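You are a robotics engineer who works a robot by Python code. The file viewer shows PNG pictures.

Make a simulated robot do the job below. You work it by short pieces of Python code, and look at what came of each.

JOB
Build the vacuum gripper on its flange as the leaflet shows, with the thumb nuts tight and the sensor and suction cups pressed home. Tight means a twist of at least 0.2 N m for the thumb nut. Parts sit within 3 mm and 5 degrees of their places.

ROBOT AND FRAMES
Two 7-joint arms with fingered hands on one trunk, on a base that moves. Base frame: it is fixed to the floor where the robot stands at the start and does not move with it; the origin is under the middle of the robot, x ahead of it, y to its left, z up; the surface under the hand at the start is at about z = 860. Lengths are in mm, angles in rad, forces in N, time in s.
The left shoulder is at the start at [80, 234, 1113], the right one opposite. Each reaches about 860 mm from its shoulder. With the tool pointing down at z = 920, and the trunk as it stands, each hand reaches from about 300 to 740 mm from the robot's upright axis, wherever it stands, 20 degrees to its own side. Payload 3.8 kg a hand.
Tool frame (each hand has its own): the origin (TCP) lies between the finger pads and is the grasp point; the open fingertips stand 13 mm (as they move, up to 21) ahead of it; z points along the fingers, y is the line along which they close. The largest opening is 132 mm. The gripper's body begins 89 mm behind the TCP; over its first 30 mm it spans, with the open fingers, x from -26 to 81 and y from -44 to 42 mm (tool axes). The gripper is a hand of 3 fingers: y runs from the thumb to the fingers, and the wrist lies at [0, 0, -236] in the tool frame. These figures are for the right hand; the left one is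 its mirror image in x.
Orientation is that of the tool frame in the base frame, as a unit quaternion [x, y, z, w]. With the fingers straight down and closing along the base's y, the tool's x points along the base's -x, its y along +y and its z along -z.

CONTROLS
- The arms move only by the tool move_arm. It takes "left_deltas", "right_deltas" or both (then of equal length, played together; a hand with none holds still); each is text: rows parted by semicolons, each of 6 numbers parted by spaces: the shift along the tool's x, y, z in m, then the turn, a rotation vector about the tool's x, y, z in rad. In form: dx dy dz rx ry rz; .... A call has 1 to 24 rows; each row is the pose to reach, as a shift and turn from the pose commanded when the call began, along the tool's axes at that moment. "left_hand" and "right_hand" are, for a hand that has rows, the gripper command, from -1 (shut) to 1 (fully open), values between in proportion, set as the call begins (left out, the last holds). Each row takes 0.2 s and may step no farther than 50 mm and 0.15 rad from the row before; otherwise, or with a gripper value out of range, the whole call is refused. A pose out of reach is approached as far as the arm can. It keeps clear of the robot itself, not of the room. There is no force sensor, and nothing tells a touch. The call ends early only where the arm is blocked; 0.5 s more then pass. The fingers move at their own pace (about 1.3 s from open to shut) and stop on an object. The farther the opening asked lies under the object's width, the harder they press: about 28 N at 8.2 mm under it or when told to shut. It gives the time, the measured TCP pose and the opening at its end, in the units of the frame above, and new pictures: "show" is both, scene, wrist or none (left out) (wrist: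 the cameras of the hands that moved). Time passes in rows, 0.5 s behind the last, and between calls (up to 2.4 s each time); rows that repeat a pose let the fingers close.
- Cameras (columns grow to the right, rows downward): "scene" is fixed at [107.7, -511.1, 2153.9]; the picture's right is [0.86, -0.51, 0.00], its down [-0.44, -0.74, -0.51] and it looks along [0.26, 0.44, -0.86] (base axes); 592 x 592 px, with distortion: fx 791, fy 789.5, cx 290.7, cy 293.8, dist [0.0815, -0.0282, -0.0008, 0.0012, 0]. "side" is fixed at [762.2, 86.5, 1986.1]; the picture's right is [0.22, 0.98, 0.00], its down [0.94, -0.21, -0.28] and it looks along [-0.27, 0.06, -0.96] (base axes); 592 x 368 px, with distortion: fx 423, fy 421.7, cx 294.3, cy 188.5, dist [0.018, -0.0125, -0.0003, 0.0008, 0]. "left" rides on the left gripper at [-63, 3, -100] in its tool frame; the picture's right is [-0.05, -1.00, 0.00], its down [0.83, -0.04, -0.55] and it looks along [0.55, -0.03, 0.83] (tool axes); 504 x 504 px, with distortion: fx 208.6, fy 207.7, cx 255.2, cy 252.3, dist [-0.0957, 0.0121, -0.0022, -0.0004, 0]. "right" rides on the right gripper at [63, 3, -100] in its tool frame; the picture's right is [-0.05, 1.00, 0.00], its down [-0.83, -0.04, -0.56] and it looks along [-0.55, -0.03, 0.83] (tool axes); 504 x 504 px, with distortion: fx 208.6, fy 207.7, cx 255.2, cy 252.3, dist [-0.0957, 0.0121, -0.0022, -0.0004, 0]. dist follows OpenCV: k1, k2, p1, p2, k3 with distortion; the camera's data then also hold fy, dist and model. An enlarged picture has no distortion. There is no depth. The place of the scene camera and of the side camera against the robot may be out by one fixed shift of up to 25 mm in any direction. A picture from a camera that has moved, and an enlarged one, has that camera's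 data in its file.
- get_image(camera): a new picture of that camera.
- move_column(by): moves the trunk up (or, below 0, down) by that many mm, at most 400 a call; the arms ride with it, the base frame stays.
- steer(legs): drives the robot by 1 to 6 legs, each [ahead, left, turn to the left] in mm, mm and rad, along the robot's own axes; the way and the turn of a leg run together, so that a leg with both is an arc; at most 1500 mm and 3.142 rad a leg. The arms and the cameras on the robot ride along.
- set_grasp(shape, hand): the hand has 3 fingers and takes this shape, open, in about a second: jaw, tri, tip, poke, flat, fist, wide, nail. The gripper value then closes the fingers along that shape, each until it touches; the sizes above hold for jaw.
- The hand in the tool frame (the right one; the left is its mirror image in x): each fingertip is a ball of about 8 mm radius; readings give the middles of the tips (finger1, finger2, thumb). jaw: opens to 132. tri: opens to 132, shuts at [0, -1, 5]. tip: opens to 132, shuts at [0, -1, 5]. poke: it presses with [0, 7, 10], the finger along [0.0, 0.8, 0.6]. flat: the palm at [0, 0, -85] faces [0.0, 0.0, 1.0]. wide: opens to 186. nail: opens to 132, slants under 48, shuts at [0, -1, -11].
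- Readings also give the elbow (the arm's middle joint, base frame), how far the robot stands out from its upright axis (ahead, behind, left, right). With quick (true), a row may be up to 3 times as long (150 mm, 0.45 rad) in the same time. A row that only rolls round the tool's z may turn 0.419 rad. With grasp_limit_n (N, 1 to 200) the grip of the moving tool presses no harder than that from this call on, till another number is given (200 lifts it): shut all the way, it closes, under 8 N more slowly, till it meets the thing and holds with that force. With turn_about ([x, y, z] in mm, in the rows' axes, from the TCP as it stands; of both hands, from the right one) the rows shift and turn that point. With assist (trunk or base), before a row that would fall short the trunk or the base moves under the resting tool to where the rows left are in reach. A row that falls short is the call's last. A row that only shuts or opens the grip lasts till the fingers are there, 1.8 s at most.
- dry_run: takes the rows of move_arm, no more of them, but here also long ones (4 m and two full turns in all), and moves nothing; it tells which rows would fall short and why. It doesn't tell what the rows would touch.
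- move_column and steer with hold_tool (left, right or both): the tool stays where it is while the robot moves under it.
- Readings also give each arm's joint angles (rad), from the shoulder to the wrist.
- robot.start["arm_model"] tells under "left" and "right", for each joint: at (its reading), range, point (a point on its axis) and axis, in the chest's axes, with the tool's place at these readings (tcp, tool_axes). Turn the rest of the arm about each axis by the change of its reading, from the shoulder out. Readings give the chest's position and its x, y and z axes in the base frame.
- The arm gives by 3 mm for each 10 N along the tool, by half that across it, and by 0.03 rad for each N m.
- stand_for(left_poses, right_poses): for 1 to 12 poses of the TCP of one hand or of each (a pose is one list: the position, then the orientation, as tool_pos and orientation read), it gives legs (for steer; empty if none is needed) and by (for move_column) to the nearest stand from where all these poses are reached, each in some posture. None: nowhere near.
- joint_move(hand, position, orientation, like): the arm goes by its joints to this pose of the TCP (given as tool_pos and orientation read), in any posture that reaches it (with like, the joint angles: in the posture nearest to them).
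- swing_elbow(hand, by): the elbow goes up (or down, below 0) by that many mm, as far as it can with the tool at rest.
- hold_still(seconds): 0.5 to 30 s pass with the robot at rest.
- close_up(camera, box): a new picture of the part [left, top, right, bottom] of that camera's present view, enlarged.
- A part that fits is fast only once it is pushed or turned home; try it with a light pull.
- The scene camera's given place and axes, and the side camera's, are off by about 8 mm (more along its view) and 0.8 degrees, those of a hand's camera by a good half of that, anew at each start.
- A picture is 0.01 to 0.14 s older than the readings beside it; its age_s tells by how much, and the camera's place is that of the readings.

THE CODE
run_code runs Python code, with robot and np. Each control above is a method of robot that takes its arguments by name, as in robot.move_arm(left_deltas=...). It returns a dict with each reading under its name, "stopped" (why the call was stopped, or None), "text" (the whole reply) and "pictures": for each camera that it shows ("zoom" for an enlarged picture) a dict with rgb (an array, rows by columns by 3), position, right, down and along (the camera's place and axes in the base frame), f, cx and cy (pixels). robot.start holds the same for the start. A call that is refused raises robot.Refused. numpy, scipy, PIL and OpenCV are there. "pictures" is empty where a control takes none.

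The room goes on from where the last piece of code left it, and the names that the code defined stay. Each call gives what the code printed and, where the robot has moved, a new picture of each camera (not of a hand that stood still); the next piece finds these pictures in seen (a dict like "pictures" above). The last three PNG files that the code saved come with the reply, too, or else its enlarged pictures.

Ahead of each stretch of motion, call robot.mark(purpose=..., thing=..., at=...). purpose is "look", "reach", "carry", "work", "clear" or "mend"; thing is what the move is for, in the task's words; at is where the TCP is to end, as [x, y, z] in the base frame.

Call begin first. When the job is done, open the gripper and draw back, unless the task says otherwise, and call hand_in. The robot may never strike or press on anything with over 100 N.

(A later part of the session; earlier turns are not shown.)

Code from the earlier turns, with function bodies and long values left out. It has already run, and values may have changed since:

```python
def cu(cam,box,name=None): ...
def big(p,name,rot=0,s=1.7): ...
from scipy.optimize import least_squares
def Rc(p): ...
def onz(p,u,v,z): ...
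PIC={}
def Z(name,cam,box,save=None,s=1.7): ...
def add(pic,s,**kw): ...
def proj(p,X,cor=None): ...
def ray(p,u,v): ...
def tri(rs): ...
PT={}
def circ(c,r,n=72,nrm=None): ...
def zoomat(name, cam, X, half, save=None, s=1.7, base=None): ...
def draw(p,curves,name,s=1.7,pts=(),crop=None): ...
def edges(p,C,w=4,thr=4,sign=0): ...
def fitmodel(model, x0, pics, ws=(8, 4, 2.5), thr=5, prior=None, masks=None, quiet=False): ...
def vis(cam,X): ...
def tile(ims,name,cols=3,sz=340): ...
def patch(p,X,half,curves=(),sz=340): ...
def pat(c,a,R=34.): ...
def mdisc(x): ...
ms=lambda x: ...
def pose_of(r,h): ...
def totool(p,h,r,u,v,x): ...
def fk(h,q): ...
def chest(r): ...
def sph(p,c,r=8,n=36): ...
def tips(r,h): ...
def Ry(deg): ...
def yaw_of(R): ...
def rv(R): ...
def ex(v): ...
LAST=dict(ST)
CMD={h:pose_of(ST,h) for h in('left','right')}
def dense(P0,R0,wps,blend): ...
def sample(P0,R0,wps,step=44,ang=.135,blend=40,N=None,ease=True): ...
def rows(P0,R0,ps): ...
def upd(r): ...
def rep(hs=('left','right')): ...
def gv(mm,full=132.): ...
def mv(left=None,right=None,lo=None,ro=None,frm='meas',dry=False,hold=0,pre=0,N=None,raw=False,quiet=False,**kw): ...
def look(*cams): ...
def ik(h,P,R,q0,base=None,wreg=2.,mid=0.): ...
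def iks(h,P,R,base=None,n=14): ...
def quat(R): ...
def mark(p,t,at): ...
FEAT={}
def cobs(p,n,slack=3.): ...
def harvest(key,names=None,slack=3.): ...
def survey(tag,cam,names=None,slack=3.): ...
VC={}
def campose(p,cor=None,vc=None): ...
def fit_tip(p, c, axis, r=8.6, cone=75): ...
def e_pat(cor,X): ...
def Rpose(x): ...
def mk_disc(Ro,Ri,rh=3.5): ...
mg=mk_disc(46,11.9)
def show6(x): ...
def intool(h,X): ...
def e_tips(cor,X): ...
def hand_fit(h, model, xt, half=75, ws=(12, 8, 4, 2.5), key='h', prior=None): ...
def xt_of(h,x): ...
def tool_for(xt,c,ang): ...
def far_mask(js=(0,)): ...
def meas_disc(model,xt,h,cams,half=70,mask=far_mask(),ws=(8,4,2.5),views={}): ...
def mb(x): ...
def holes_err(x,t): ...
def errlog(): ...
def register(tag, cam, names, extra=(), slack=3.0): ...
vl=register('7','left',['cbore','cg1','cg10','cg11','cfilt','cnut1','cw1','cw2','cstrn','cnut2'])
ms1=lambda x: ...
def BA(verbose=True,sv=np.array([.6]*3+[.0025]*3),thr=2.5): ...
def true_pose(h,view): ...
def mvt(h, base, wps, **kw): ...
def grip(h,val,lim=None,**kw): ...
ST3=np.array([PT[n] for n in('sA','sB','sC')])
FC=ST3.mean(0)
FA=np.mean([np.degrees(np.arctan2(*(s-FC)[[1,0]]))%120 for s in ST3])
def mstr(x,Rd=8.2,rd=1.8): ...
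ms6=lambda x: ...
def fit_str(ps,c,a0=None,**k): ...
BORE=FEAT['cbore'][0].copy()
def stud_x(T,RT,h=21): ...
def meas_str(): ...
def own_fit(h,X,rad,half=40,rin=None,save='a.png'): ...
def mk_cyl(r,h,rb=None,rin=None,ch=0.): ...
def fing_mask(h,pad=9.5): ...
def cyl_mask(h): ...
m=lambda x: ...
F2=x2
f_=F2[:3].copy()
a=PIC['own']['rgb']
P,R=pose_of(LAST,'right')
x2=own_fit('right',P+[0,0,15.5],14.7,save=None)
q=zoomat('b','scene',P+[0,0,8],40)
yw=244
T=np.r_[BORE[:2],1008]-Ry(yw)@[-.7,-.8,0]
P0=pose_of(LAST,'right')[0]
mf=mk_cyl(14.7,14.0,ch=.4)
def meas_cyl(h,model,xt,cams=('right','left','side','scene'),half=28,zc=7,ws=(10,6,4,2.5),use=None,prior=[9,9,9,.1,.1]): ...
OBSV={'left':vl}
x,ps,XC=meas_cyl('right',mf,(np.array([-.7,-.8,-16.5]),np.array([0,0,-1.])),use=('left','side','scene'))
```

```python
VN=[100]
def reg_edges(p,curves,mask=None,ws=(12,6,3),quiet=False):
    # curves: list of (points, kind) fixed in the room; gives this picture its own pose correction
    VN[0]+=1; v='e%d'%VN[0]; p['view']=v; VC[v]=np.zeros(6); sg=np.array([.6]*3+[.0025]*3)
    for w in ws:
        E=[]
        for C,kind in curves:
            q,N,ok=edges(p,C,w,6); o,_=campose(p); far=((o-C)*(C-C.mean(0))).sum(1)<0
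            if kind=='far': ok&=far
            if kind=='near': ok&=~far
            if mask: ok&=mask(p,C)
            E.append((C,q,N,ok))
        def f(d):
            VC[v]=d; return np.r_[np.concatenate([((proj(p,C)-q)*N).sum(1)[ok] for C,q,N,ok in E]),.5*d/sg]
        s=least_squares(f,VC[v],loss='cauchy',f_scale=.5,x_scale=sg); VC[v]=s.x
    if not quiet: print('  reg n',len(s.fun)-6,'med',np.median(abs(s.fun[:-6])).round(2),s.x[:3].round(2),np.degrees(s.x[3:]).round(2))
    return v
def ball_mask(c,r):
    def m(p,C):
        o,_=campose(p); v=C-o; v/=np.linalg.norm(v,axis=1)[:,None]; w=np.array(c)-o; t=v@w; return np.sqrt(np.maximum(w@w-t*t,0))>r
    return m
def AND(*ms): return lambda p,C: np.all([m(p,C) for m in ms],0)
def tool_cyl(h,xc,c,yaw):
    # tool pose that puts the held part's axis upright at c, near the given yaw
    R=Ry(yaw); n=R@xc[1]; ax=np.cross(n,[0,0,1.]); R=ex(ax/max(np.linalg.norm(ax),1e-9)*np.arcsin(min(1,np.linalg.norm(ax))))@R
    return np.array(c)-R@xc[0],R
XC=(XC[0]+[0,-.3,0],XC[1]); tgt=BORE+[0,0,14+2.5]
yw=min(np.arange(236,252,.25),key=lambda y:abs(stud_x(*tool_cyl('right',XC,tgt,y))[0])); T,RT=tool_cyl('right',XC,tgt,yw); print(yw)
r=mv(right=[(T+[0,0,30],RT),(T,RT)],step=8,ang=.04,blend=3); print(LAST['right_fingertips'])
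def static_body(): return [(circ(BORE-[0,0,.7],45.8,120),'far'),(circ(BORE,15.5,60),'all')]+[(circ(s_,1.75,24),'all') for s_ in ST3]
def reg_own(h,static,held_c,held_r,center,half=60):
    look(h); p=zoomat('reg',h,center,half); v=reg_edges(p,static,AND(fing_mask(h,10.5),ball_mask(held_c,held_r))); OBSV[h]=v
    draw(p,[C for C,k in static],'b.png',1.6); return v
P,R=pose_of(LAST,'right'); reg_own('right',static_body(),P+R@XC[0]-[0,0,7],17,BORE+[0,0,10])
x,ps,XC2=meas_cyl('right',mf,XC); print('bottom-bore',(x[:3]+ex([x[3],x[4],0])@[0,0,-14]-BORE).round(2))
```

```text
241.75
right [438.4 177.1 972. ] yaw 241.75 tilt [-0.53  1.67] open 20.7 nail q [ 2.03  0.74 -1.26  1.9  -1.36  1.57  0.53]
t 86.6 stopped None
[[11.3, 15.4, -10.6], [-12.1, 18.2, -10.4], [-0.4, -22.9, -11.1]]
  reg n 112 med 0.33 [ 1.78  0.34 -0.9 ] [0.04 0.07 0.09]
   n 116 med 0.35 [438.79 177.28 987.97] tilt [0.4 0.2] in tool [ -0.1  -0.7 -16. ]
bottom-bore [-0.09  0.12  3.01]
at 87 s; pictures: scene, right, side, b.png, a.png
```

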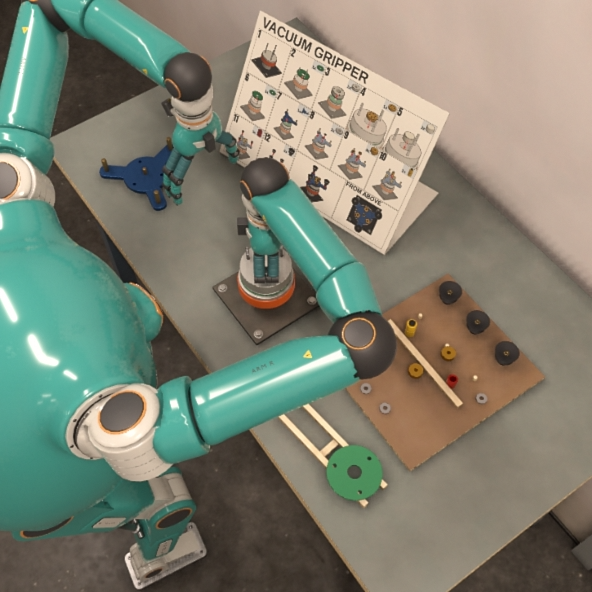

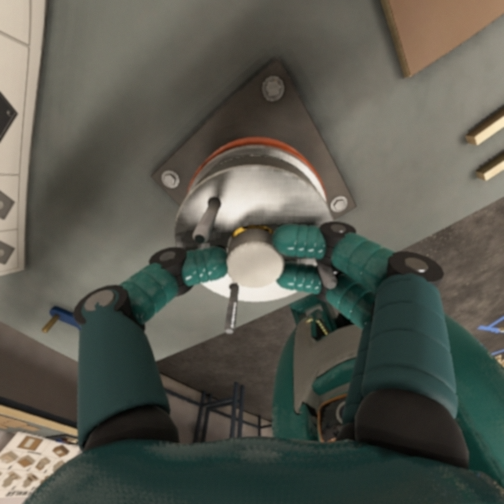

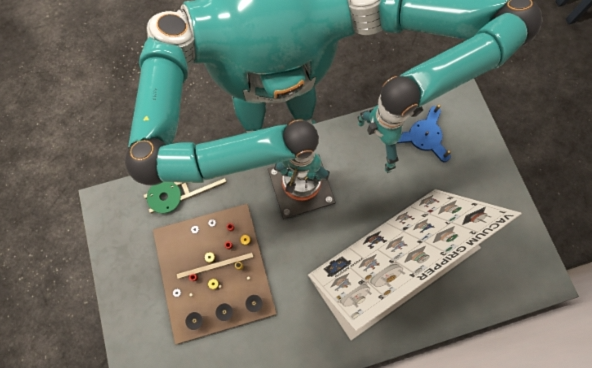

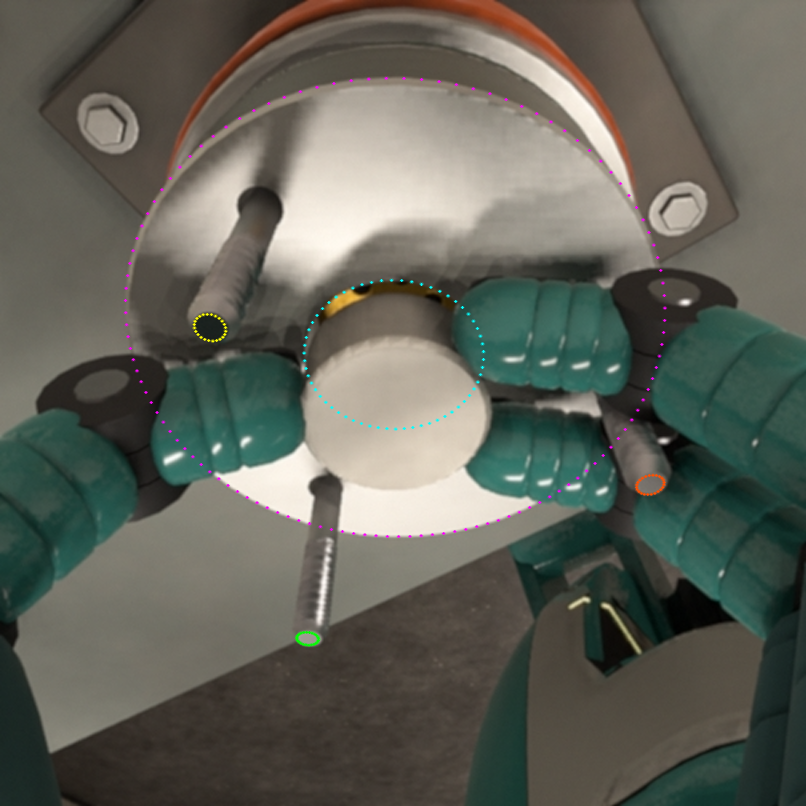

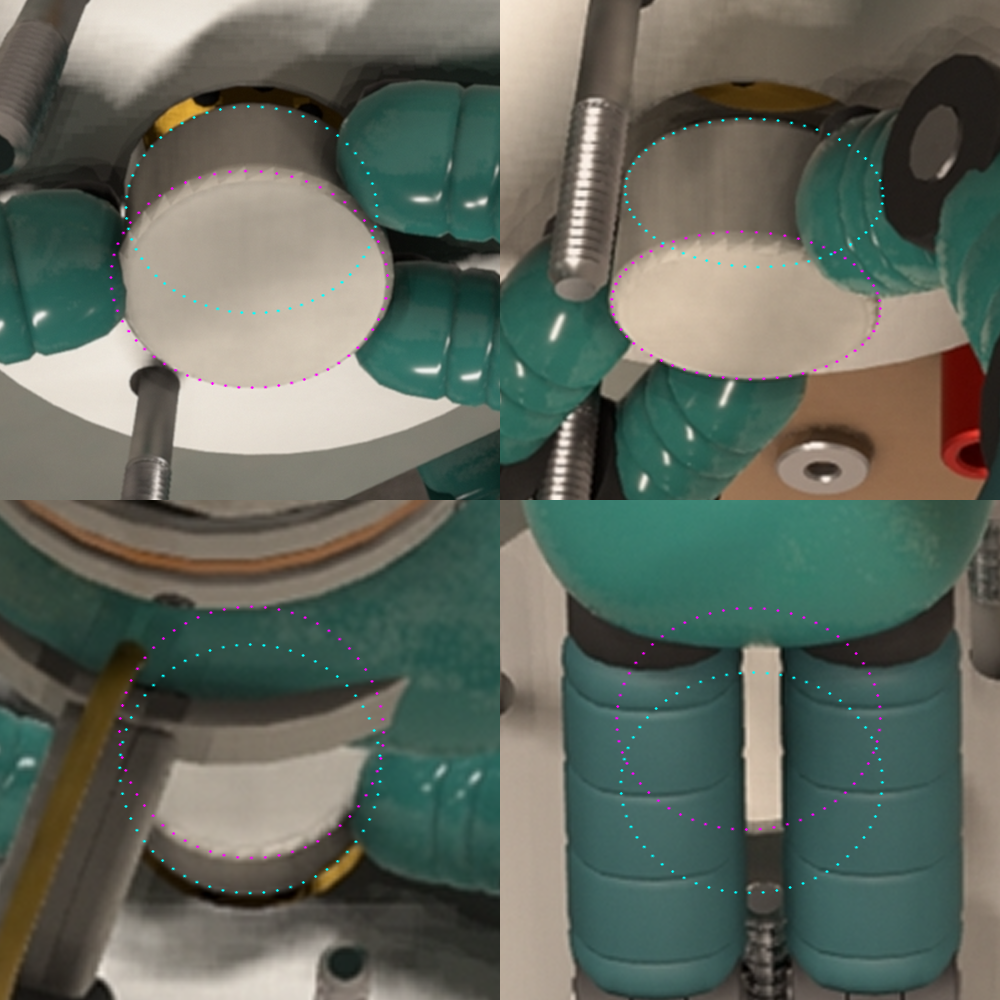

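```python
P0,R0=pose_of(LAST,'right')
r=mv(right=[(P0+[0.05,-.1,-4.2],R0)],N=2)
P,R=pose_of(LAST,'right'); reg_own('right',static_body(),P+R@XC2[0]-[0,0,7],17,BORE+[0,0,10])
x,ps,XC2=meas_cyl('right',mf,XC2); e=x[:3]+ex([x[3],x[4],0])@[0,0,-14]-BORE; print('bottom-bore',e.round(2))
if np.hypot(*e[:2])<.6 and e[2]<.5:
    mark('clear','white filter',[BORE[0],BORE[1],1015])
    grip('right',gv(40)); look('right'); zoomat('a','right',BORE,35,'b.png',1.2)
```

```text
right [438.8 176.4 967.6] yaw 241.75 tilt [-0.53  1.67] open 20.7 nail q [ 2.03  0.74 -1.26  1.9  -1.36  1.56  0.53]
t 87.3 stopped None
  reg n 105 med 0.35 [ 0.02 -0.3   0.67] [ 0.07 -0.04  0.05]
   n 114 med 0.28 [438.56 177.66 983.63] tilt [-0.8  0.2] in tool [ -1.2  -1.3 -16. ]
bottom-bore [-0.32  0.21 -1.33]
right [438.6 176.1 968. ] yaw 241.75 tilt [-0.58  1.45] open 44.3 nail q [ 2.03  0.74 -1.26  1.9  -1.36  1.56  0.53]
t 89.0 stopped None
  tips [[11.2, 31.9, -10.5], [-11.3, 31.1, -10.8], [0.3, -30.0, -12.4]]
at 89 s; pictures: scene, right, side, a.png, b.png
```

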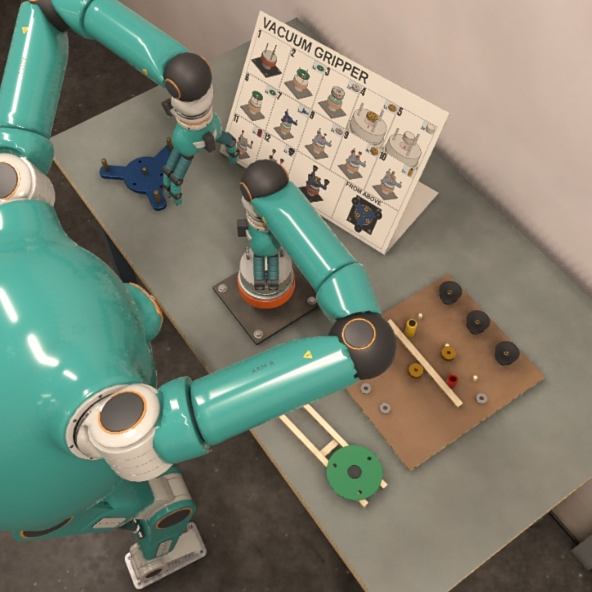

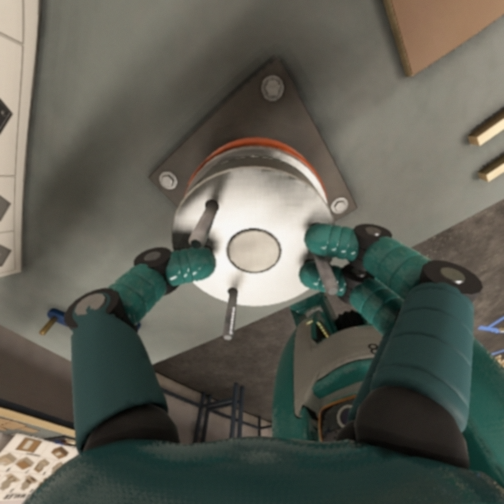

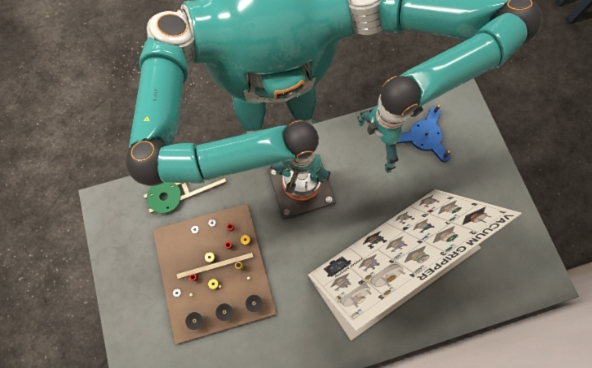

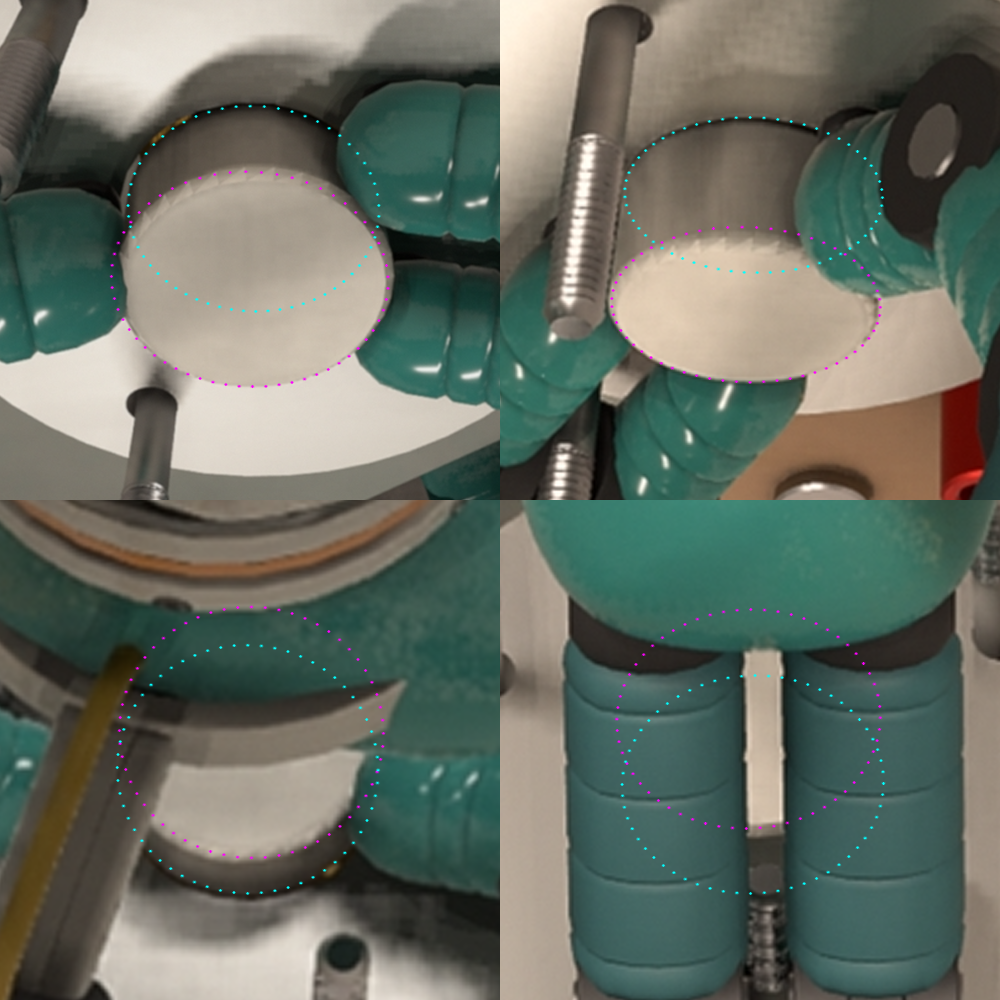

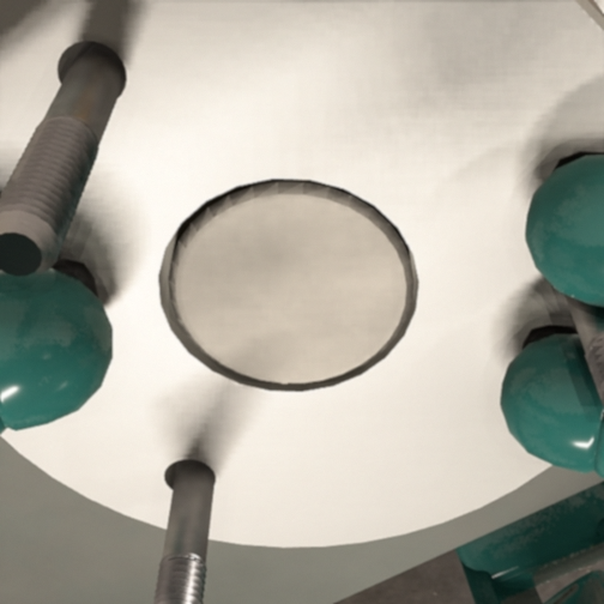

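```python
g1=FEAT['cg1'][0].copy(); P0,R0=pose_of(LAST,'right')
mark('reach','second gasket',[g1[0],g1[1],875.5])
ps_=sample(P0,R0,[(P0+[0,0,40],R0)],step=14,ease=False)
ps_+=sample(*ps_[-1],[(P0+[0,0,60],R0),([g1[0]+10,g1[1]+90,990],200),([g1[0],g1[1],905],187)],step=42,blend=30)
r=mv(right=ps_,raw=True,grasp_limit_n=200)
upd(robot.set_grasp(shape='jaw',hand='right')); OBSV.pop('right')
look('right'); p=zoomat('a','right',g1,75); x=fitmodel(mg,[*g1,.21,0,0],[p],ws=(12,8,4,2.5),masks=far_mask(),prior=[9,9,.01,1,.001,.001]); show6(x); print(g1,intool('right',x[:3])); draw(p,mg(x),'a.png',1.2);
```

```text
right [ 395.2 -193.4  904.6] yaw 187.13 tilt [-0.11  0.4 ] open 40.8 nail q [ 1.58  1.92 -1.29  2.29 -1.4   1.31  0.63]
t 92.4 stopped None
   n 184 med 0.32 c [ 395.63 -194.49  877.25] ang 12.35 tilt [-1.8   1.02]
[ 394.74533407 -193.92049564  877.24780451] [ 1.56638121 -0.04180803 27.24445222]
at 93 s; pictures: scene, right, side, a.png
```

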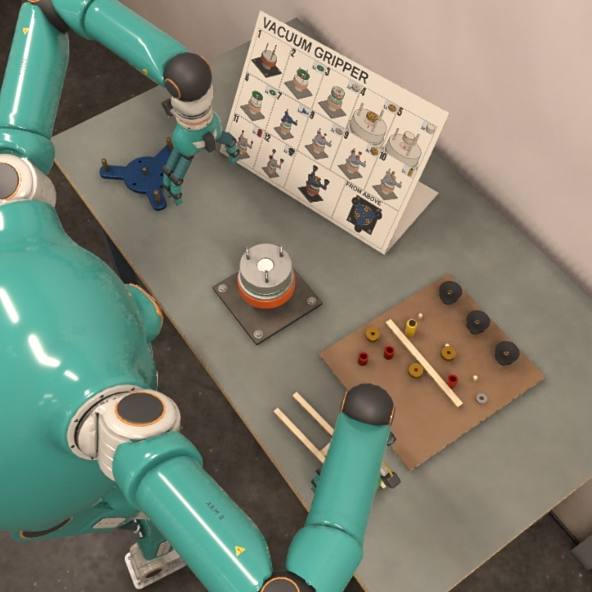

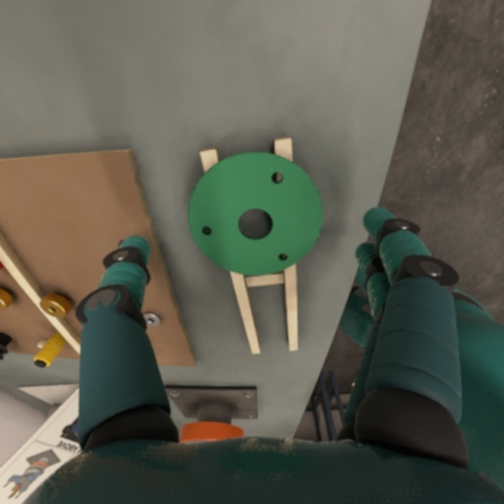

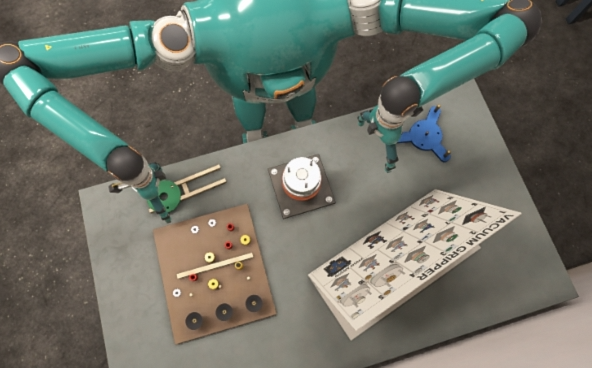

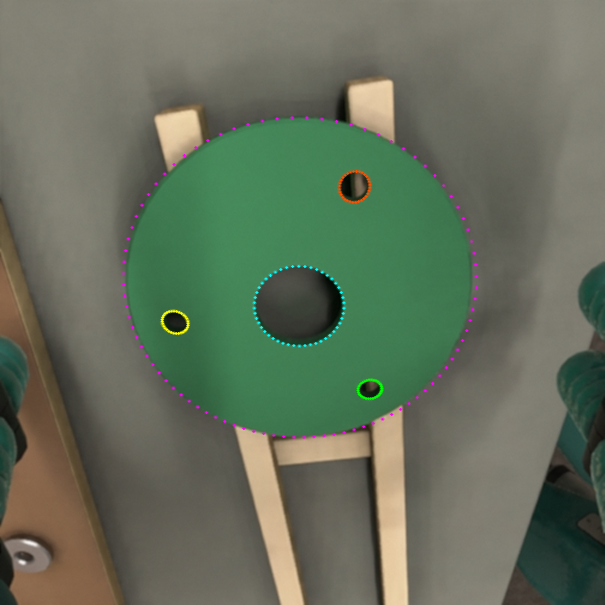

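```python
P=np.r_[(x[:2]+g1[:2])/2-[1,0],875.0]
r=mv(right=[(P,187)],ro=gv(104),step=8)
grip('right',gv(84),8)
mark('carry','second gasket',[FC[0],FC[1],975])
r=mv(right=[(CMD['right'][0]+[0,0,26],None)],frm='cmd',step=10)
P,R=pose_of(LAST,'right')
def hand_fit(h,model,xt,half=75,ws=(12,8,4,2.5),key='h',prior=None):
    P,R=pose_of(LAST,h); c=P+R@xt[0]; Rw=R@xt[1]; look(h); p=zoomat(key,h,c,half)
    a=np.arctan2(Rw[1,0],Rw[0,0]); t=rv(Rw@ex([0,0,-a]))
    x=fitmodel(model,[*c,a,t[0],t[1]],[p],ws=ws,prior=prior,masks=far_mask()); show6(x)
    return x,p,(R.T@(x[:3]-P),R.T@Rpose(x))
x,p,XT=hand_fit('right',mg,(np.array([0,-2.5,-1.5]),R.T@ex([0,0,.21]))); print(XT[0],LAST['right_fingertips']); draw(p,mg(x),'a.png',1.2);
```

```text
right [ 393.2 -195.6  875.4] yaw 186.81 tilt [ 0.1 -0.4] open 101.1 jaw q [ 1.52  1.88 -1.33  2.3  -1.48  1.24  0.67]
t 94.8 stopped None
right [ 393.2 -195.6  875.3] yaw 186.81 tilt [ 0.1 -0.4] open 82.8 jaw q [ 1.52  1.88 -1.33  2.3  -1.48  1.24  0.67]
t 96.5 stopped None
  tips [[12.1, 48.9, 4.9], [-11.9, 49.9, 5.0], [-0.4, -53.5, 3.9]]
right [ 393.8 -194.4  901.6] yaw 186.81 tilt [ 0.1 -0.4] open 83.0 jaw q [ 1.56  1.91 -1.28  2.3  -1.42  1.31  0.65]
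t 97.6 stopped None
   n 203 med 0.32 c [ 394.39 -194.6   903.01] ang 12.12 tilt [-0.81  0.23]
[ 0.28008662 -0.5635919  -1.40954153] [[12.1, 48.9, 4.9], [-11.9, 49.9, 5.0], [-0.3, -54.0, 3.9]]
at 98 s; pictures: scene, right, side, a.png
```

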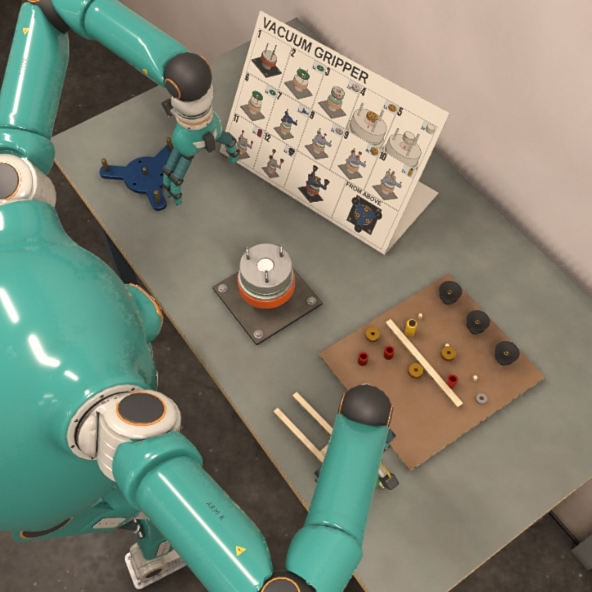

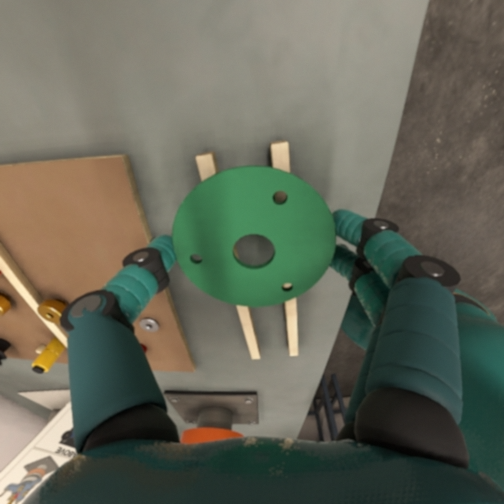

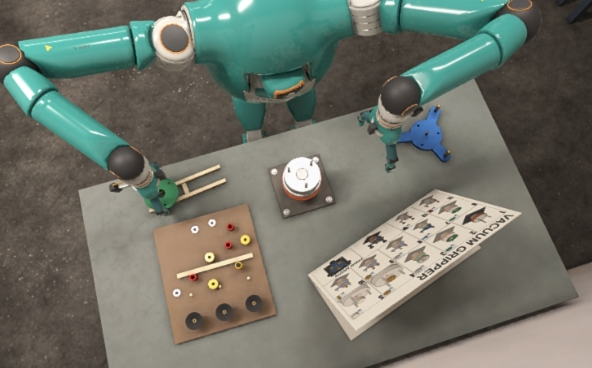

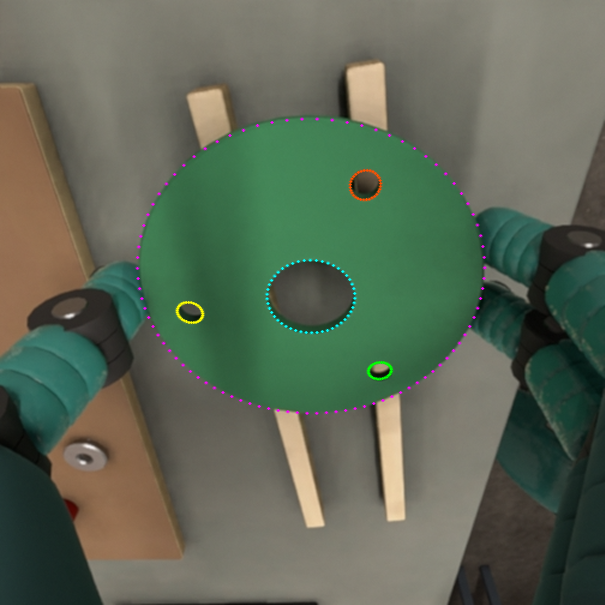

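```python
FEAT.pop('cg1');[FEAT.pop('cg1%d'%k) for k in range(3)]
XT=(XT[0]+[0,0,-1.0],XT[1]); T,RT=tool_for(XT,FC+[0,0,4+4.5],FA); P0,R0=pose_of(LAST,'right')
r=mv(right=[([P0[0]+10,P0[1]+70,1000],None),([T[0]-8,T[1]-90,1036],RT),(T+[0,0,16],RT),(T,RT)],step=34)
x1,p,XT2=hand_fit('right',mg,XT); print(XT2[0])
x,ps=meas_disc(mg,XT2,'right',('left','side','scene'),views=OBSV); print(holes_err(x,4))
tile([patch(q,x[:3],62,mg(x)+[circ(s,2,16) for s in ST3],500) for q in ps+[p]],'a.png',2,500)
```

```text
right [ 438.6  177.4 1009.4] yaw 179.84 tilt [0.24 0.57] open 83.4 jaw q [ 2.15  0.76 -1.28  1.86 -1.26  1.59  1.6 ]
t 101.0 stopped None
   n 199 med 0.32 c [ 439.98  177.66 1011.61] ang 5.06 tilt [-0.05  0.35]
[-0.28985639 -1.38877904 -2.19813366]
   n 355 med 0.33 c [ 440.18  178.2  1011.85] ang 5.38 tilt [0.56 0.38]
[[2.07 1.03 3.52]
 [1.95 0.97 4.1 ]
 [2.03 1.01 3.51]]
at 101 s; pictures: scene, right, side, a.png
```

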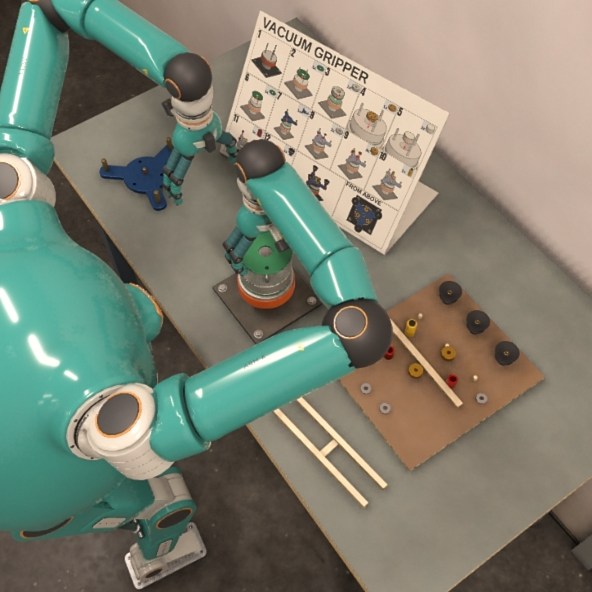

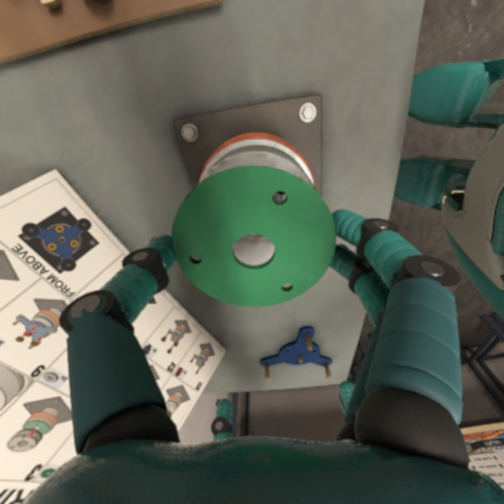

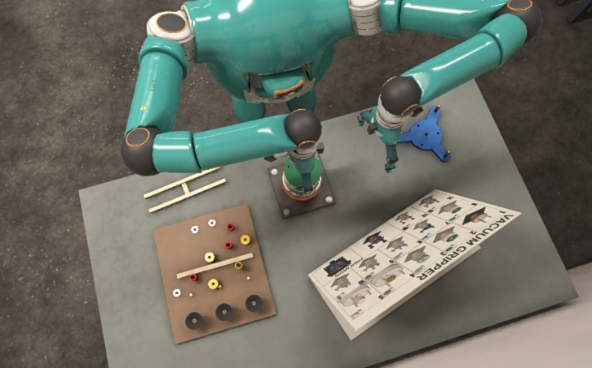

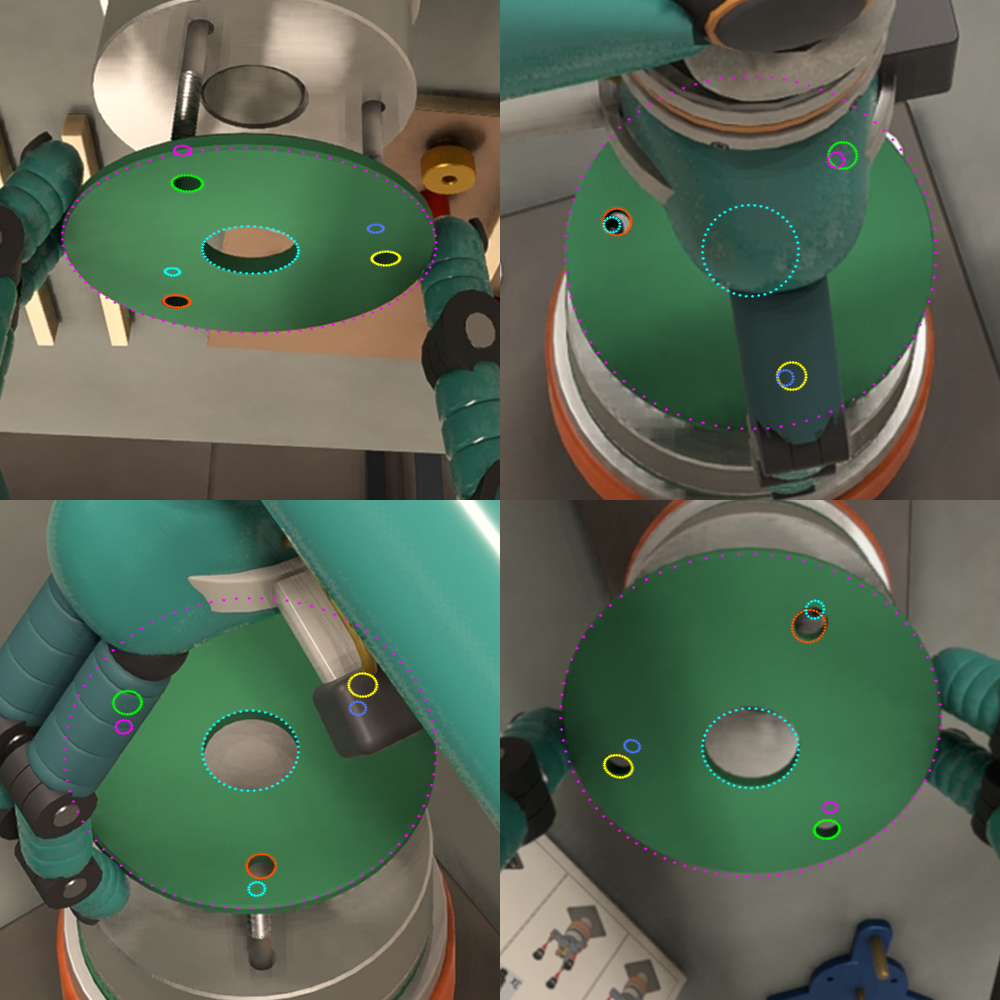

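```python
XT=xt_of('right',x); T,RT=tool_for(XT,FC+[0,0,4+1.3],FA)
r=mv(right=[(T,RT)],N=1)
x,ps=meas_disc(mg,XT,'right',('left','side','scene'),views=OBSV); e=holes_err(x,4); print(e)
if np.hypot(e[:,0],e[:,1]).max()<.9:
    XT=xt_of('right',x); P0,R0=pose_of(LAST,'right')
    r=mv(right=[(P0+np.r_[-e.mean(0)[:2],-12],R0)],step=4.5)
    x,ps=meas_disc(mg,XT,'right',('left','side','scene'),views=OBSV); print(holes_err(x,4))
tile([patch(q,x[:3],62,[],340) for q in ps],'a.png',3,340)
```

```text
right [ 435.5  176.9 1007. ] yaw 179.68 tilt [ 0.65 -0.16] open 83.4 jaw q [ 2.15  0.75 -1.28  1.87 -1.27  1.59  1.61]
t 101.7 stopped None
   n 344 med 0.35 c [ 437.83  177.58 1009.97] ang 5.29 tilt [-0.24 -0.06]
[[-0.24  0.3   1.85]
 [-0.32  0.33  1.69]
 [-0.33  0.36  1.96]]
right [437.1 175.9 995.7] yaw 179.68 tilt [ 0.65 -0.16] open 83.4 jaw q [ 2.14  0.75 -1.3   1.89 -1.29  1.57  1.62]
t 102.7 stopped None
   n 296 med 0.5 c [438.53 177.13 997.98] ang 4.17 tilt [-0.16  0.99]
[[  0.44  -0.81 -10.75]
 [  0.85   0.26  -9.91]
 [ -0.3    0.19  -9.8 ]]
at 103 s; pictures: scene, right, side, a.png
```

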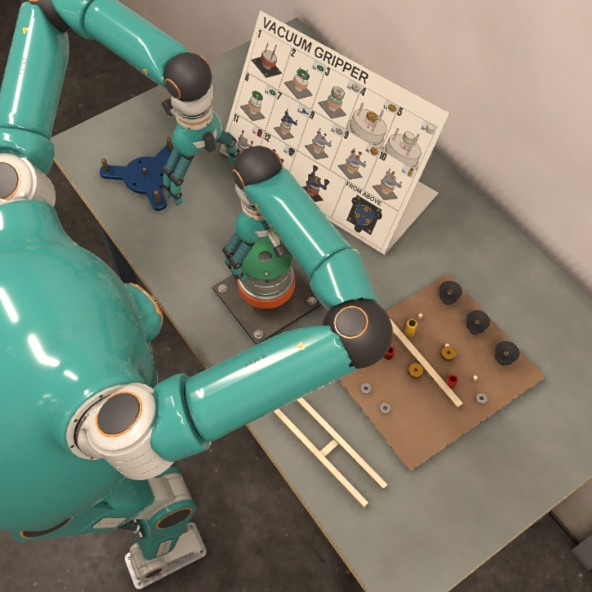

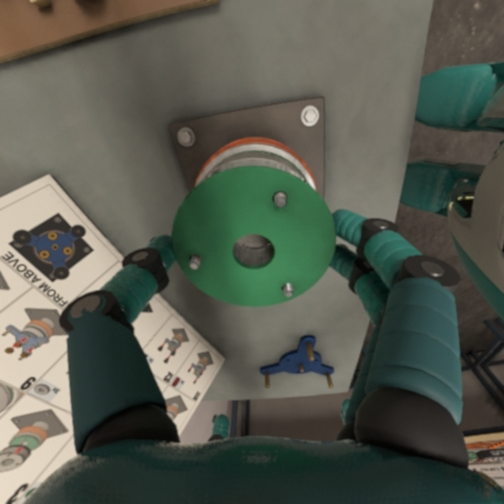

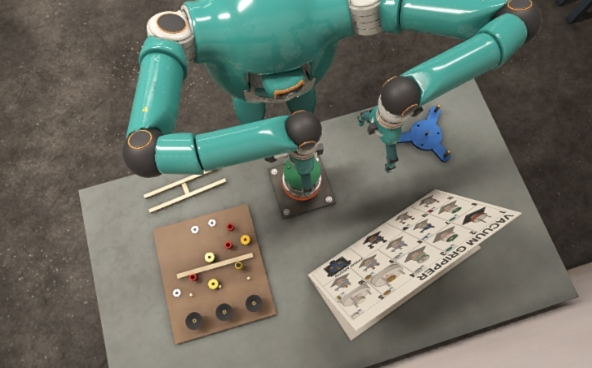

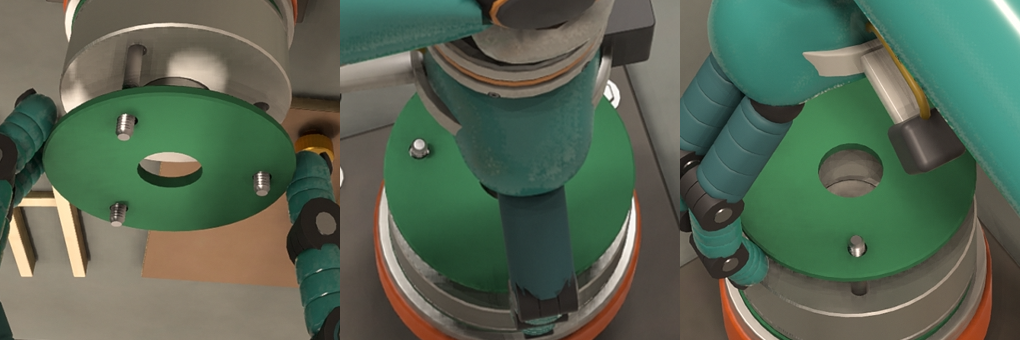

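```python
P0,R0=pose_of(LAST,'right')
r=mv(right=[(np.r_[P0[:2]+[-.2,.2],982.5],R0)],step=7)
mark('clear','second gasket',[455,-30,1035])
P0,R0=pose_of(LAST,'right')
r=mv(right=[(P0+[0,0,60],R0),([455,-30,1035],180)],ro=gv(112),pre=2,grasp_limit_n=200)
look(); ps=[zoomat('m'+c,c,[*FC[:2],975],70) for c in('left','side','scene','right')]; ps[0]['view']=vl
x=fitmodel(mg,[*FC[:2],975,np.radians(FA),0,0],ps[:3],masks=far_mask()); show6(x); GK2=x
tile([patch(q,[*FC[:2],972],65,mg(x),500) for q in ps],'a.png',2,500)
sp=np.mean([FEAT['csp%d'%k][0] for k in range(3)],0); print(sp,PT['p0'])
q=zoomat('b','scene',sp,110); q2=zoomat('c','side',sp,110)
cv=[circ(sp,45.5),circ(sp-[0,0,10],45.5)]+[circ(PT[k]-[0,0,1],4.4,20) for k in('p1','p2','p3')]+[circ([*PT[k][:2],871],4.4,20) for k in('p1','p2','p3')]+[circ(PT['p0']-[0,0,1],3.75,20),circ([*PT['p0'][:2],871],3.75,20)]
draw(q,cv,'b.png',1.8);
```

```text
right [436.2 176.2 982.9] yaw 179.68 tilt [ 0.65 -0.16] open 83.4 jaw q [ 2.12  0.74 -1.31  1.9  -1.32  1.56  1.62]
t 103.6 stopped None
right [ 455.4  -30.5 1034.4] yaw 180.40 tilt [ 0. -0.] open 109.3 jaw q [ 2.01  1.36 -1.18  2.06 -1.2   1.69  1.19]
t 107.1 stopped None
   n 486 med 0.42 c [438.34 176.89 974.2 ] ang 5.08 tilt [-0.19 -0.08]
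[362.63830345 553.56936146 871.13259918] [362.59490916 553.61210003 886.55401396]
at 107 s; pictures: scene, right, side, a.png, b.png
```

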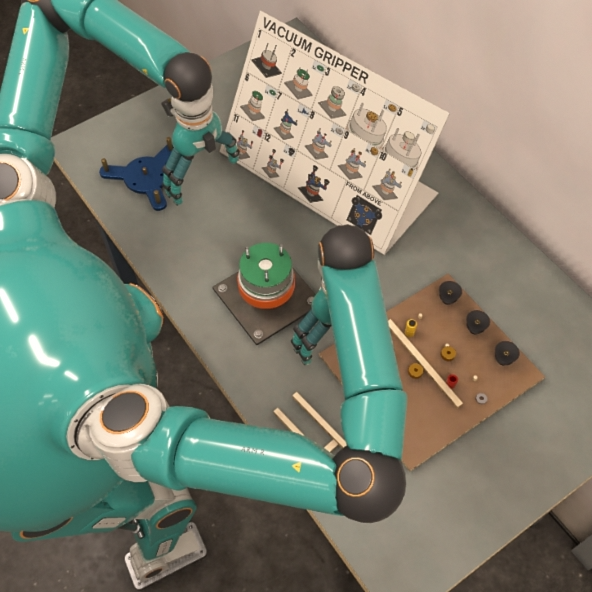

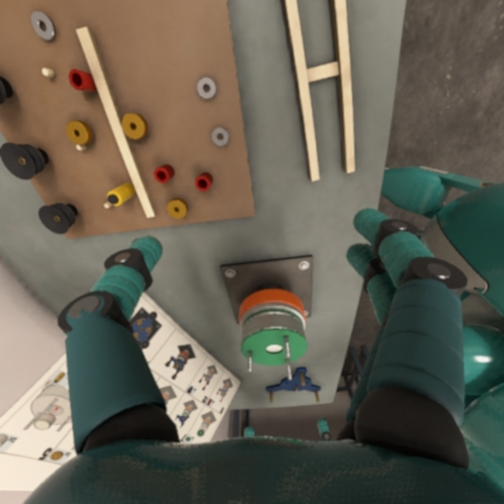

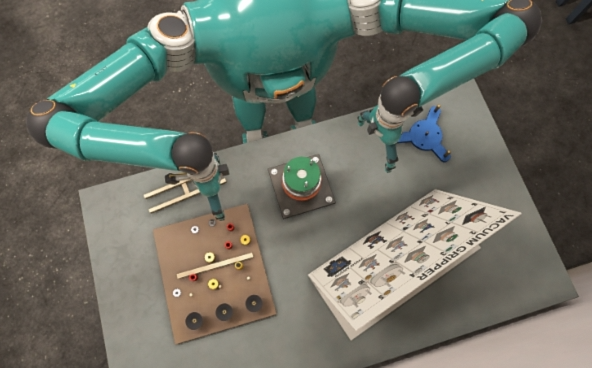

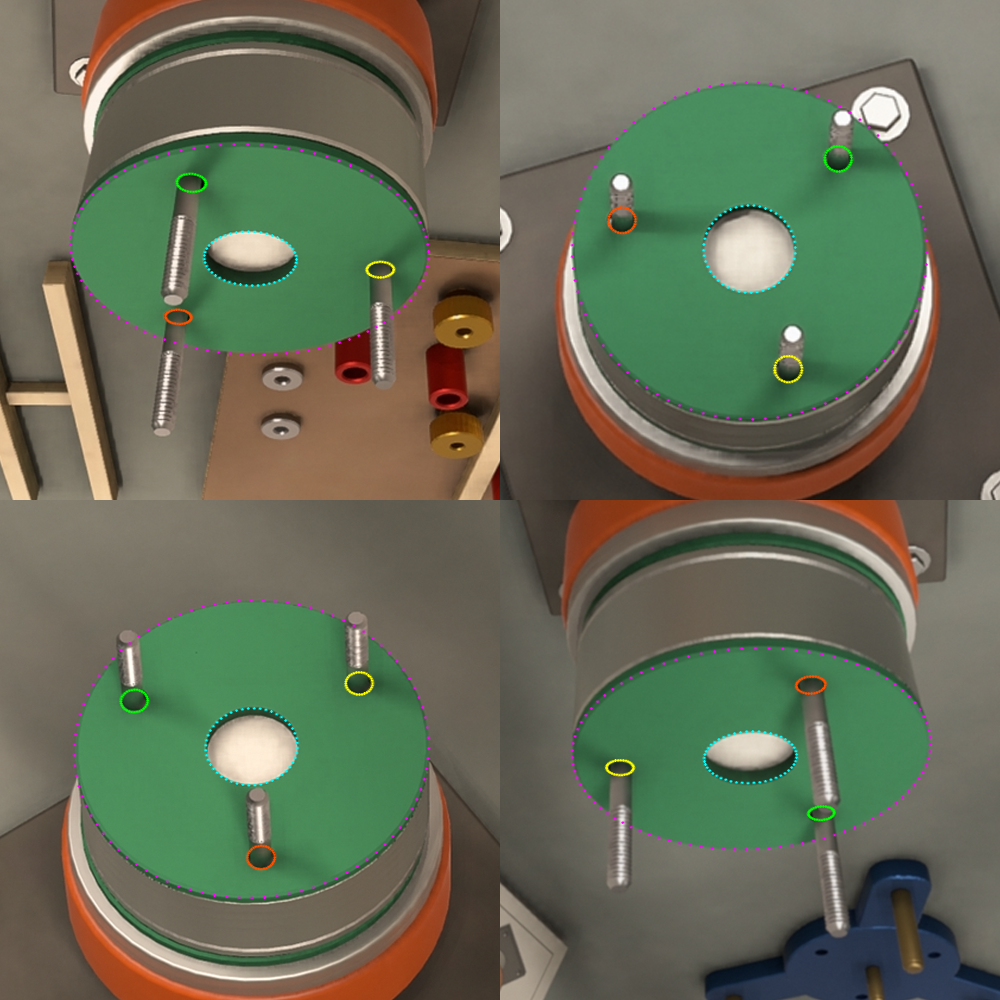

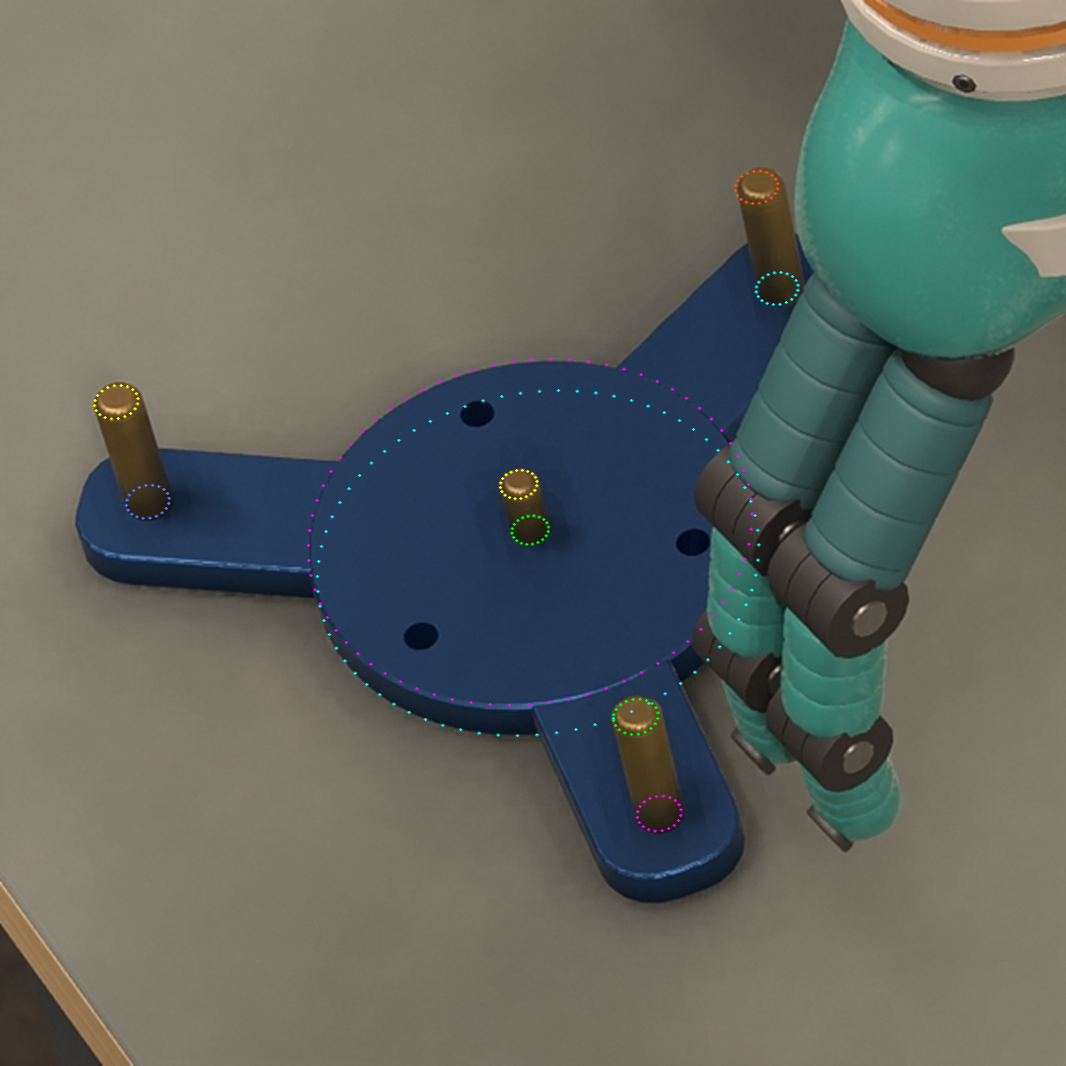

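```python
def msp(x):
    R=Rpose(x); c=x[:3]
    out=[circ([0,0,0],45.5,90)]+[circ(h,3.45,32) for h in pat([0,0,0],0)]
    out+=[circ(h,4.3,24) for h in pat([0,0,31.0],np.pi/3,80)]+[circ([0,0,14.4],3.7,24)]
    return [C@R.T+c for C in out]
def sp_mask(h):
    fm=fing_mask(h)
    def m(p,j,C):
        o,_=campose(p); far=((o-C)*(C-C.mean(0))).sum(1)<0; ok=fm(p,C)
        if j==0:
            a=(np.arange(90)*4)%120; return ok&far&(abs(a-60)>24)
        return ok&(far if j>3 else True)
    return m
x=fitmodel(msp,[*sp,np.radians(84.2),0,0],[q,q2],masks=sp_mask('left'),prior=[9,9,9,1,.001,.001]); show6(x); SP=x
def sp_grasp(x):
    a=np.degrees(x[3])+60; u=np.array([np.cos(np.radians(a)),np.sin(np.radians(a))])
    th=x[:2]-u*12.7; fi=x[:2]+u*92.4; yw=a+np.degrees(np.arcsin(12/105.1)); R=Ry(yw)
    return np.r_[(th+fi)/2+6*R[:2,0]+.5*R[:2,1],x[2]+13],yw
P,yw=sp_grasp(SP); print(P,yw)
vr=register('8','right',['cw1','cw2','cw3','cnut1','csl1','ccupA','csp0','csp1','csp2','cnut3'],extra=[]); 
W=[([P[0]+15,P[1]-60,990],160),(P+[0,0,42],yw)]
mv(left=W,dry=True)
mark('reach','blue spider',P)
r=mv(left=W,lo=gv(106)); look('left')
p=zoomat('a','left',SP[:3]+[-30,20,10],100); x=fitmodel(msp,SP,[p],ws=(12,8,4,2.5),masks=sp_mask('left')); show6(x); print(LAST['left_fingertips']); draw(p,msp(x)+[sph(p,t) for t in tips(LAST,'left')],'a.png',1.8);
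```

```text
n 309 med 0.29 c [362.64 553.52 871.02] ang 84.29 tilt [-0.33  0.01]
[326.92385374 571.78583288 884.01963508] 150.8501784931505
8 right ['cw1', 'cw2', 'cw3', 'cnut1', 'csl1', 'ccupA', 'csp0', 'csp1', 'csp2', 'cnut3']
  VC [-0.01 -0.31 -0.01] [ 0.06 -0.   -0.03] res 0.4
8 rows: every row is in reach
left fingertips at the last pose, as now bent (base frame): [[276.0, 613.0, 920.0], [264.0, 592.0, 921.0], [386.0, 537.0, 922.0]]
left [328.2 569.8 925.4] yaw 150.51 tilt [ 0.02 -0.26] open 104.4 jaw q [ 1.86  2.2  -1.56  2.43 -1.37  1.35  0.09]
t 109.2 stopped None
   n 158 med 0.27 c [362.94 554.55 869.87] ang 84.41 tilt [-1.22  0.43]
[[-11.6, 61.0, 4.3], [12.7, 61.5, 4.6], [-0.6, -62.1, 5.0]]
at 109 s; pictures: scene, left, side, a.png
```

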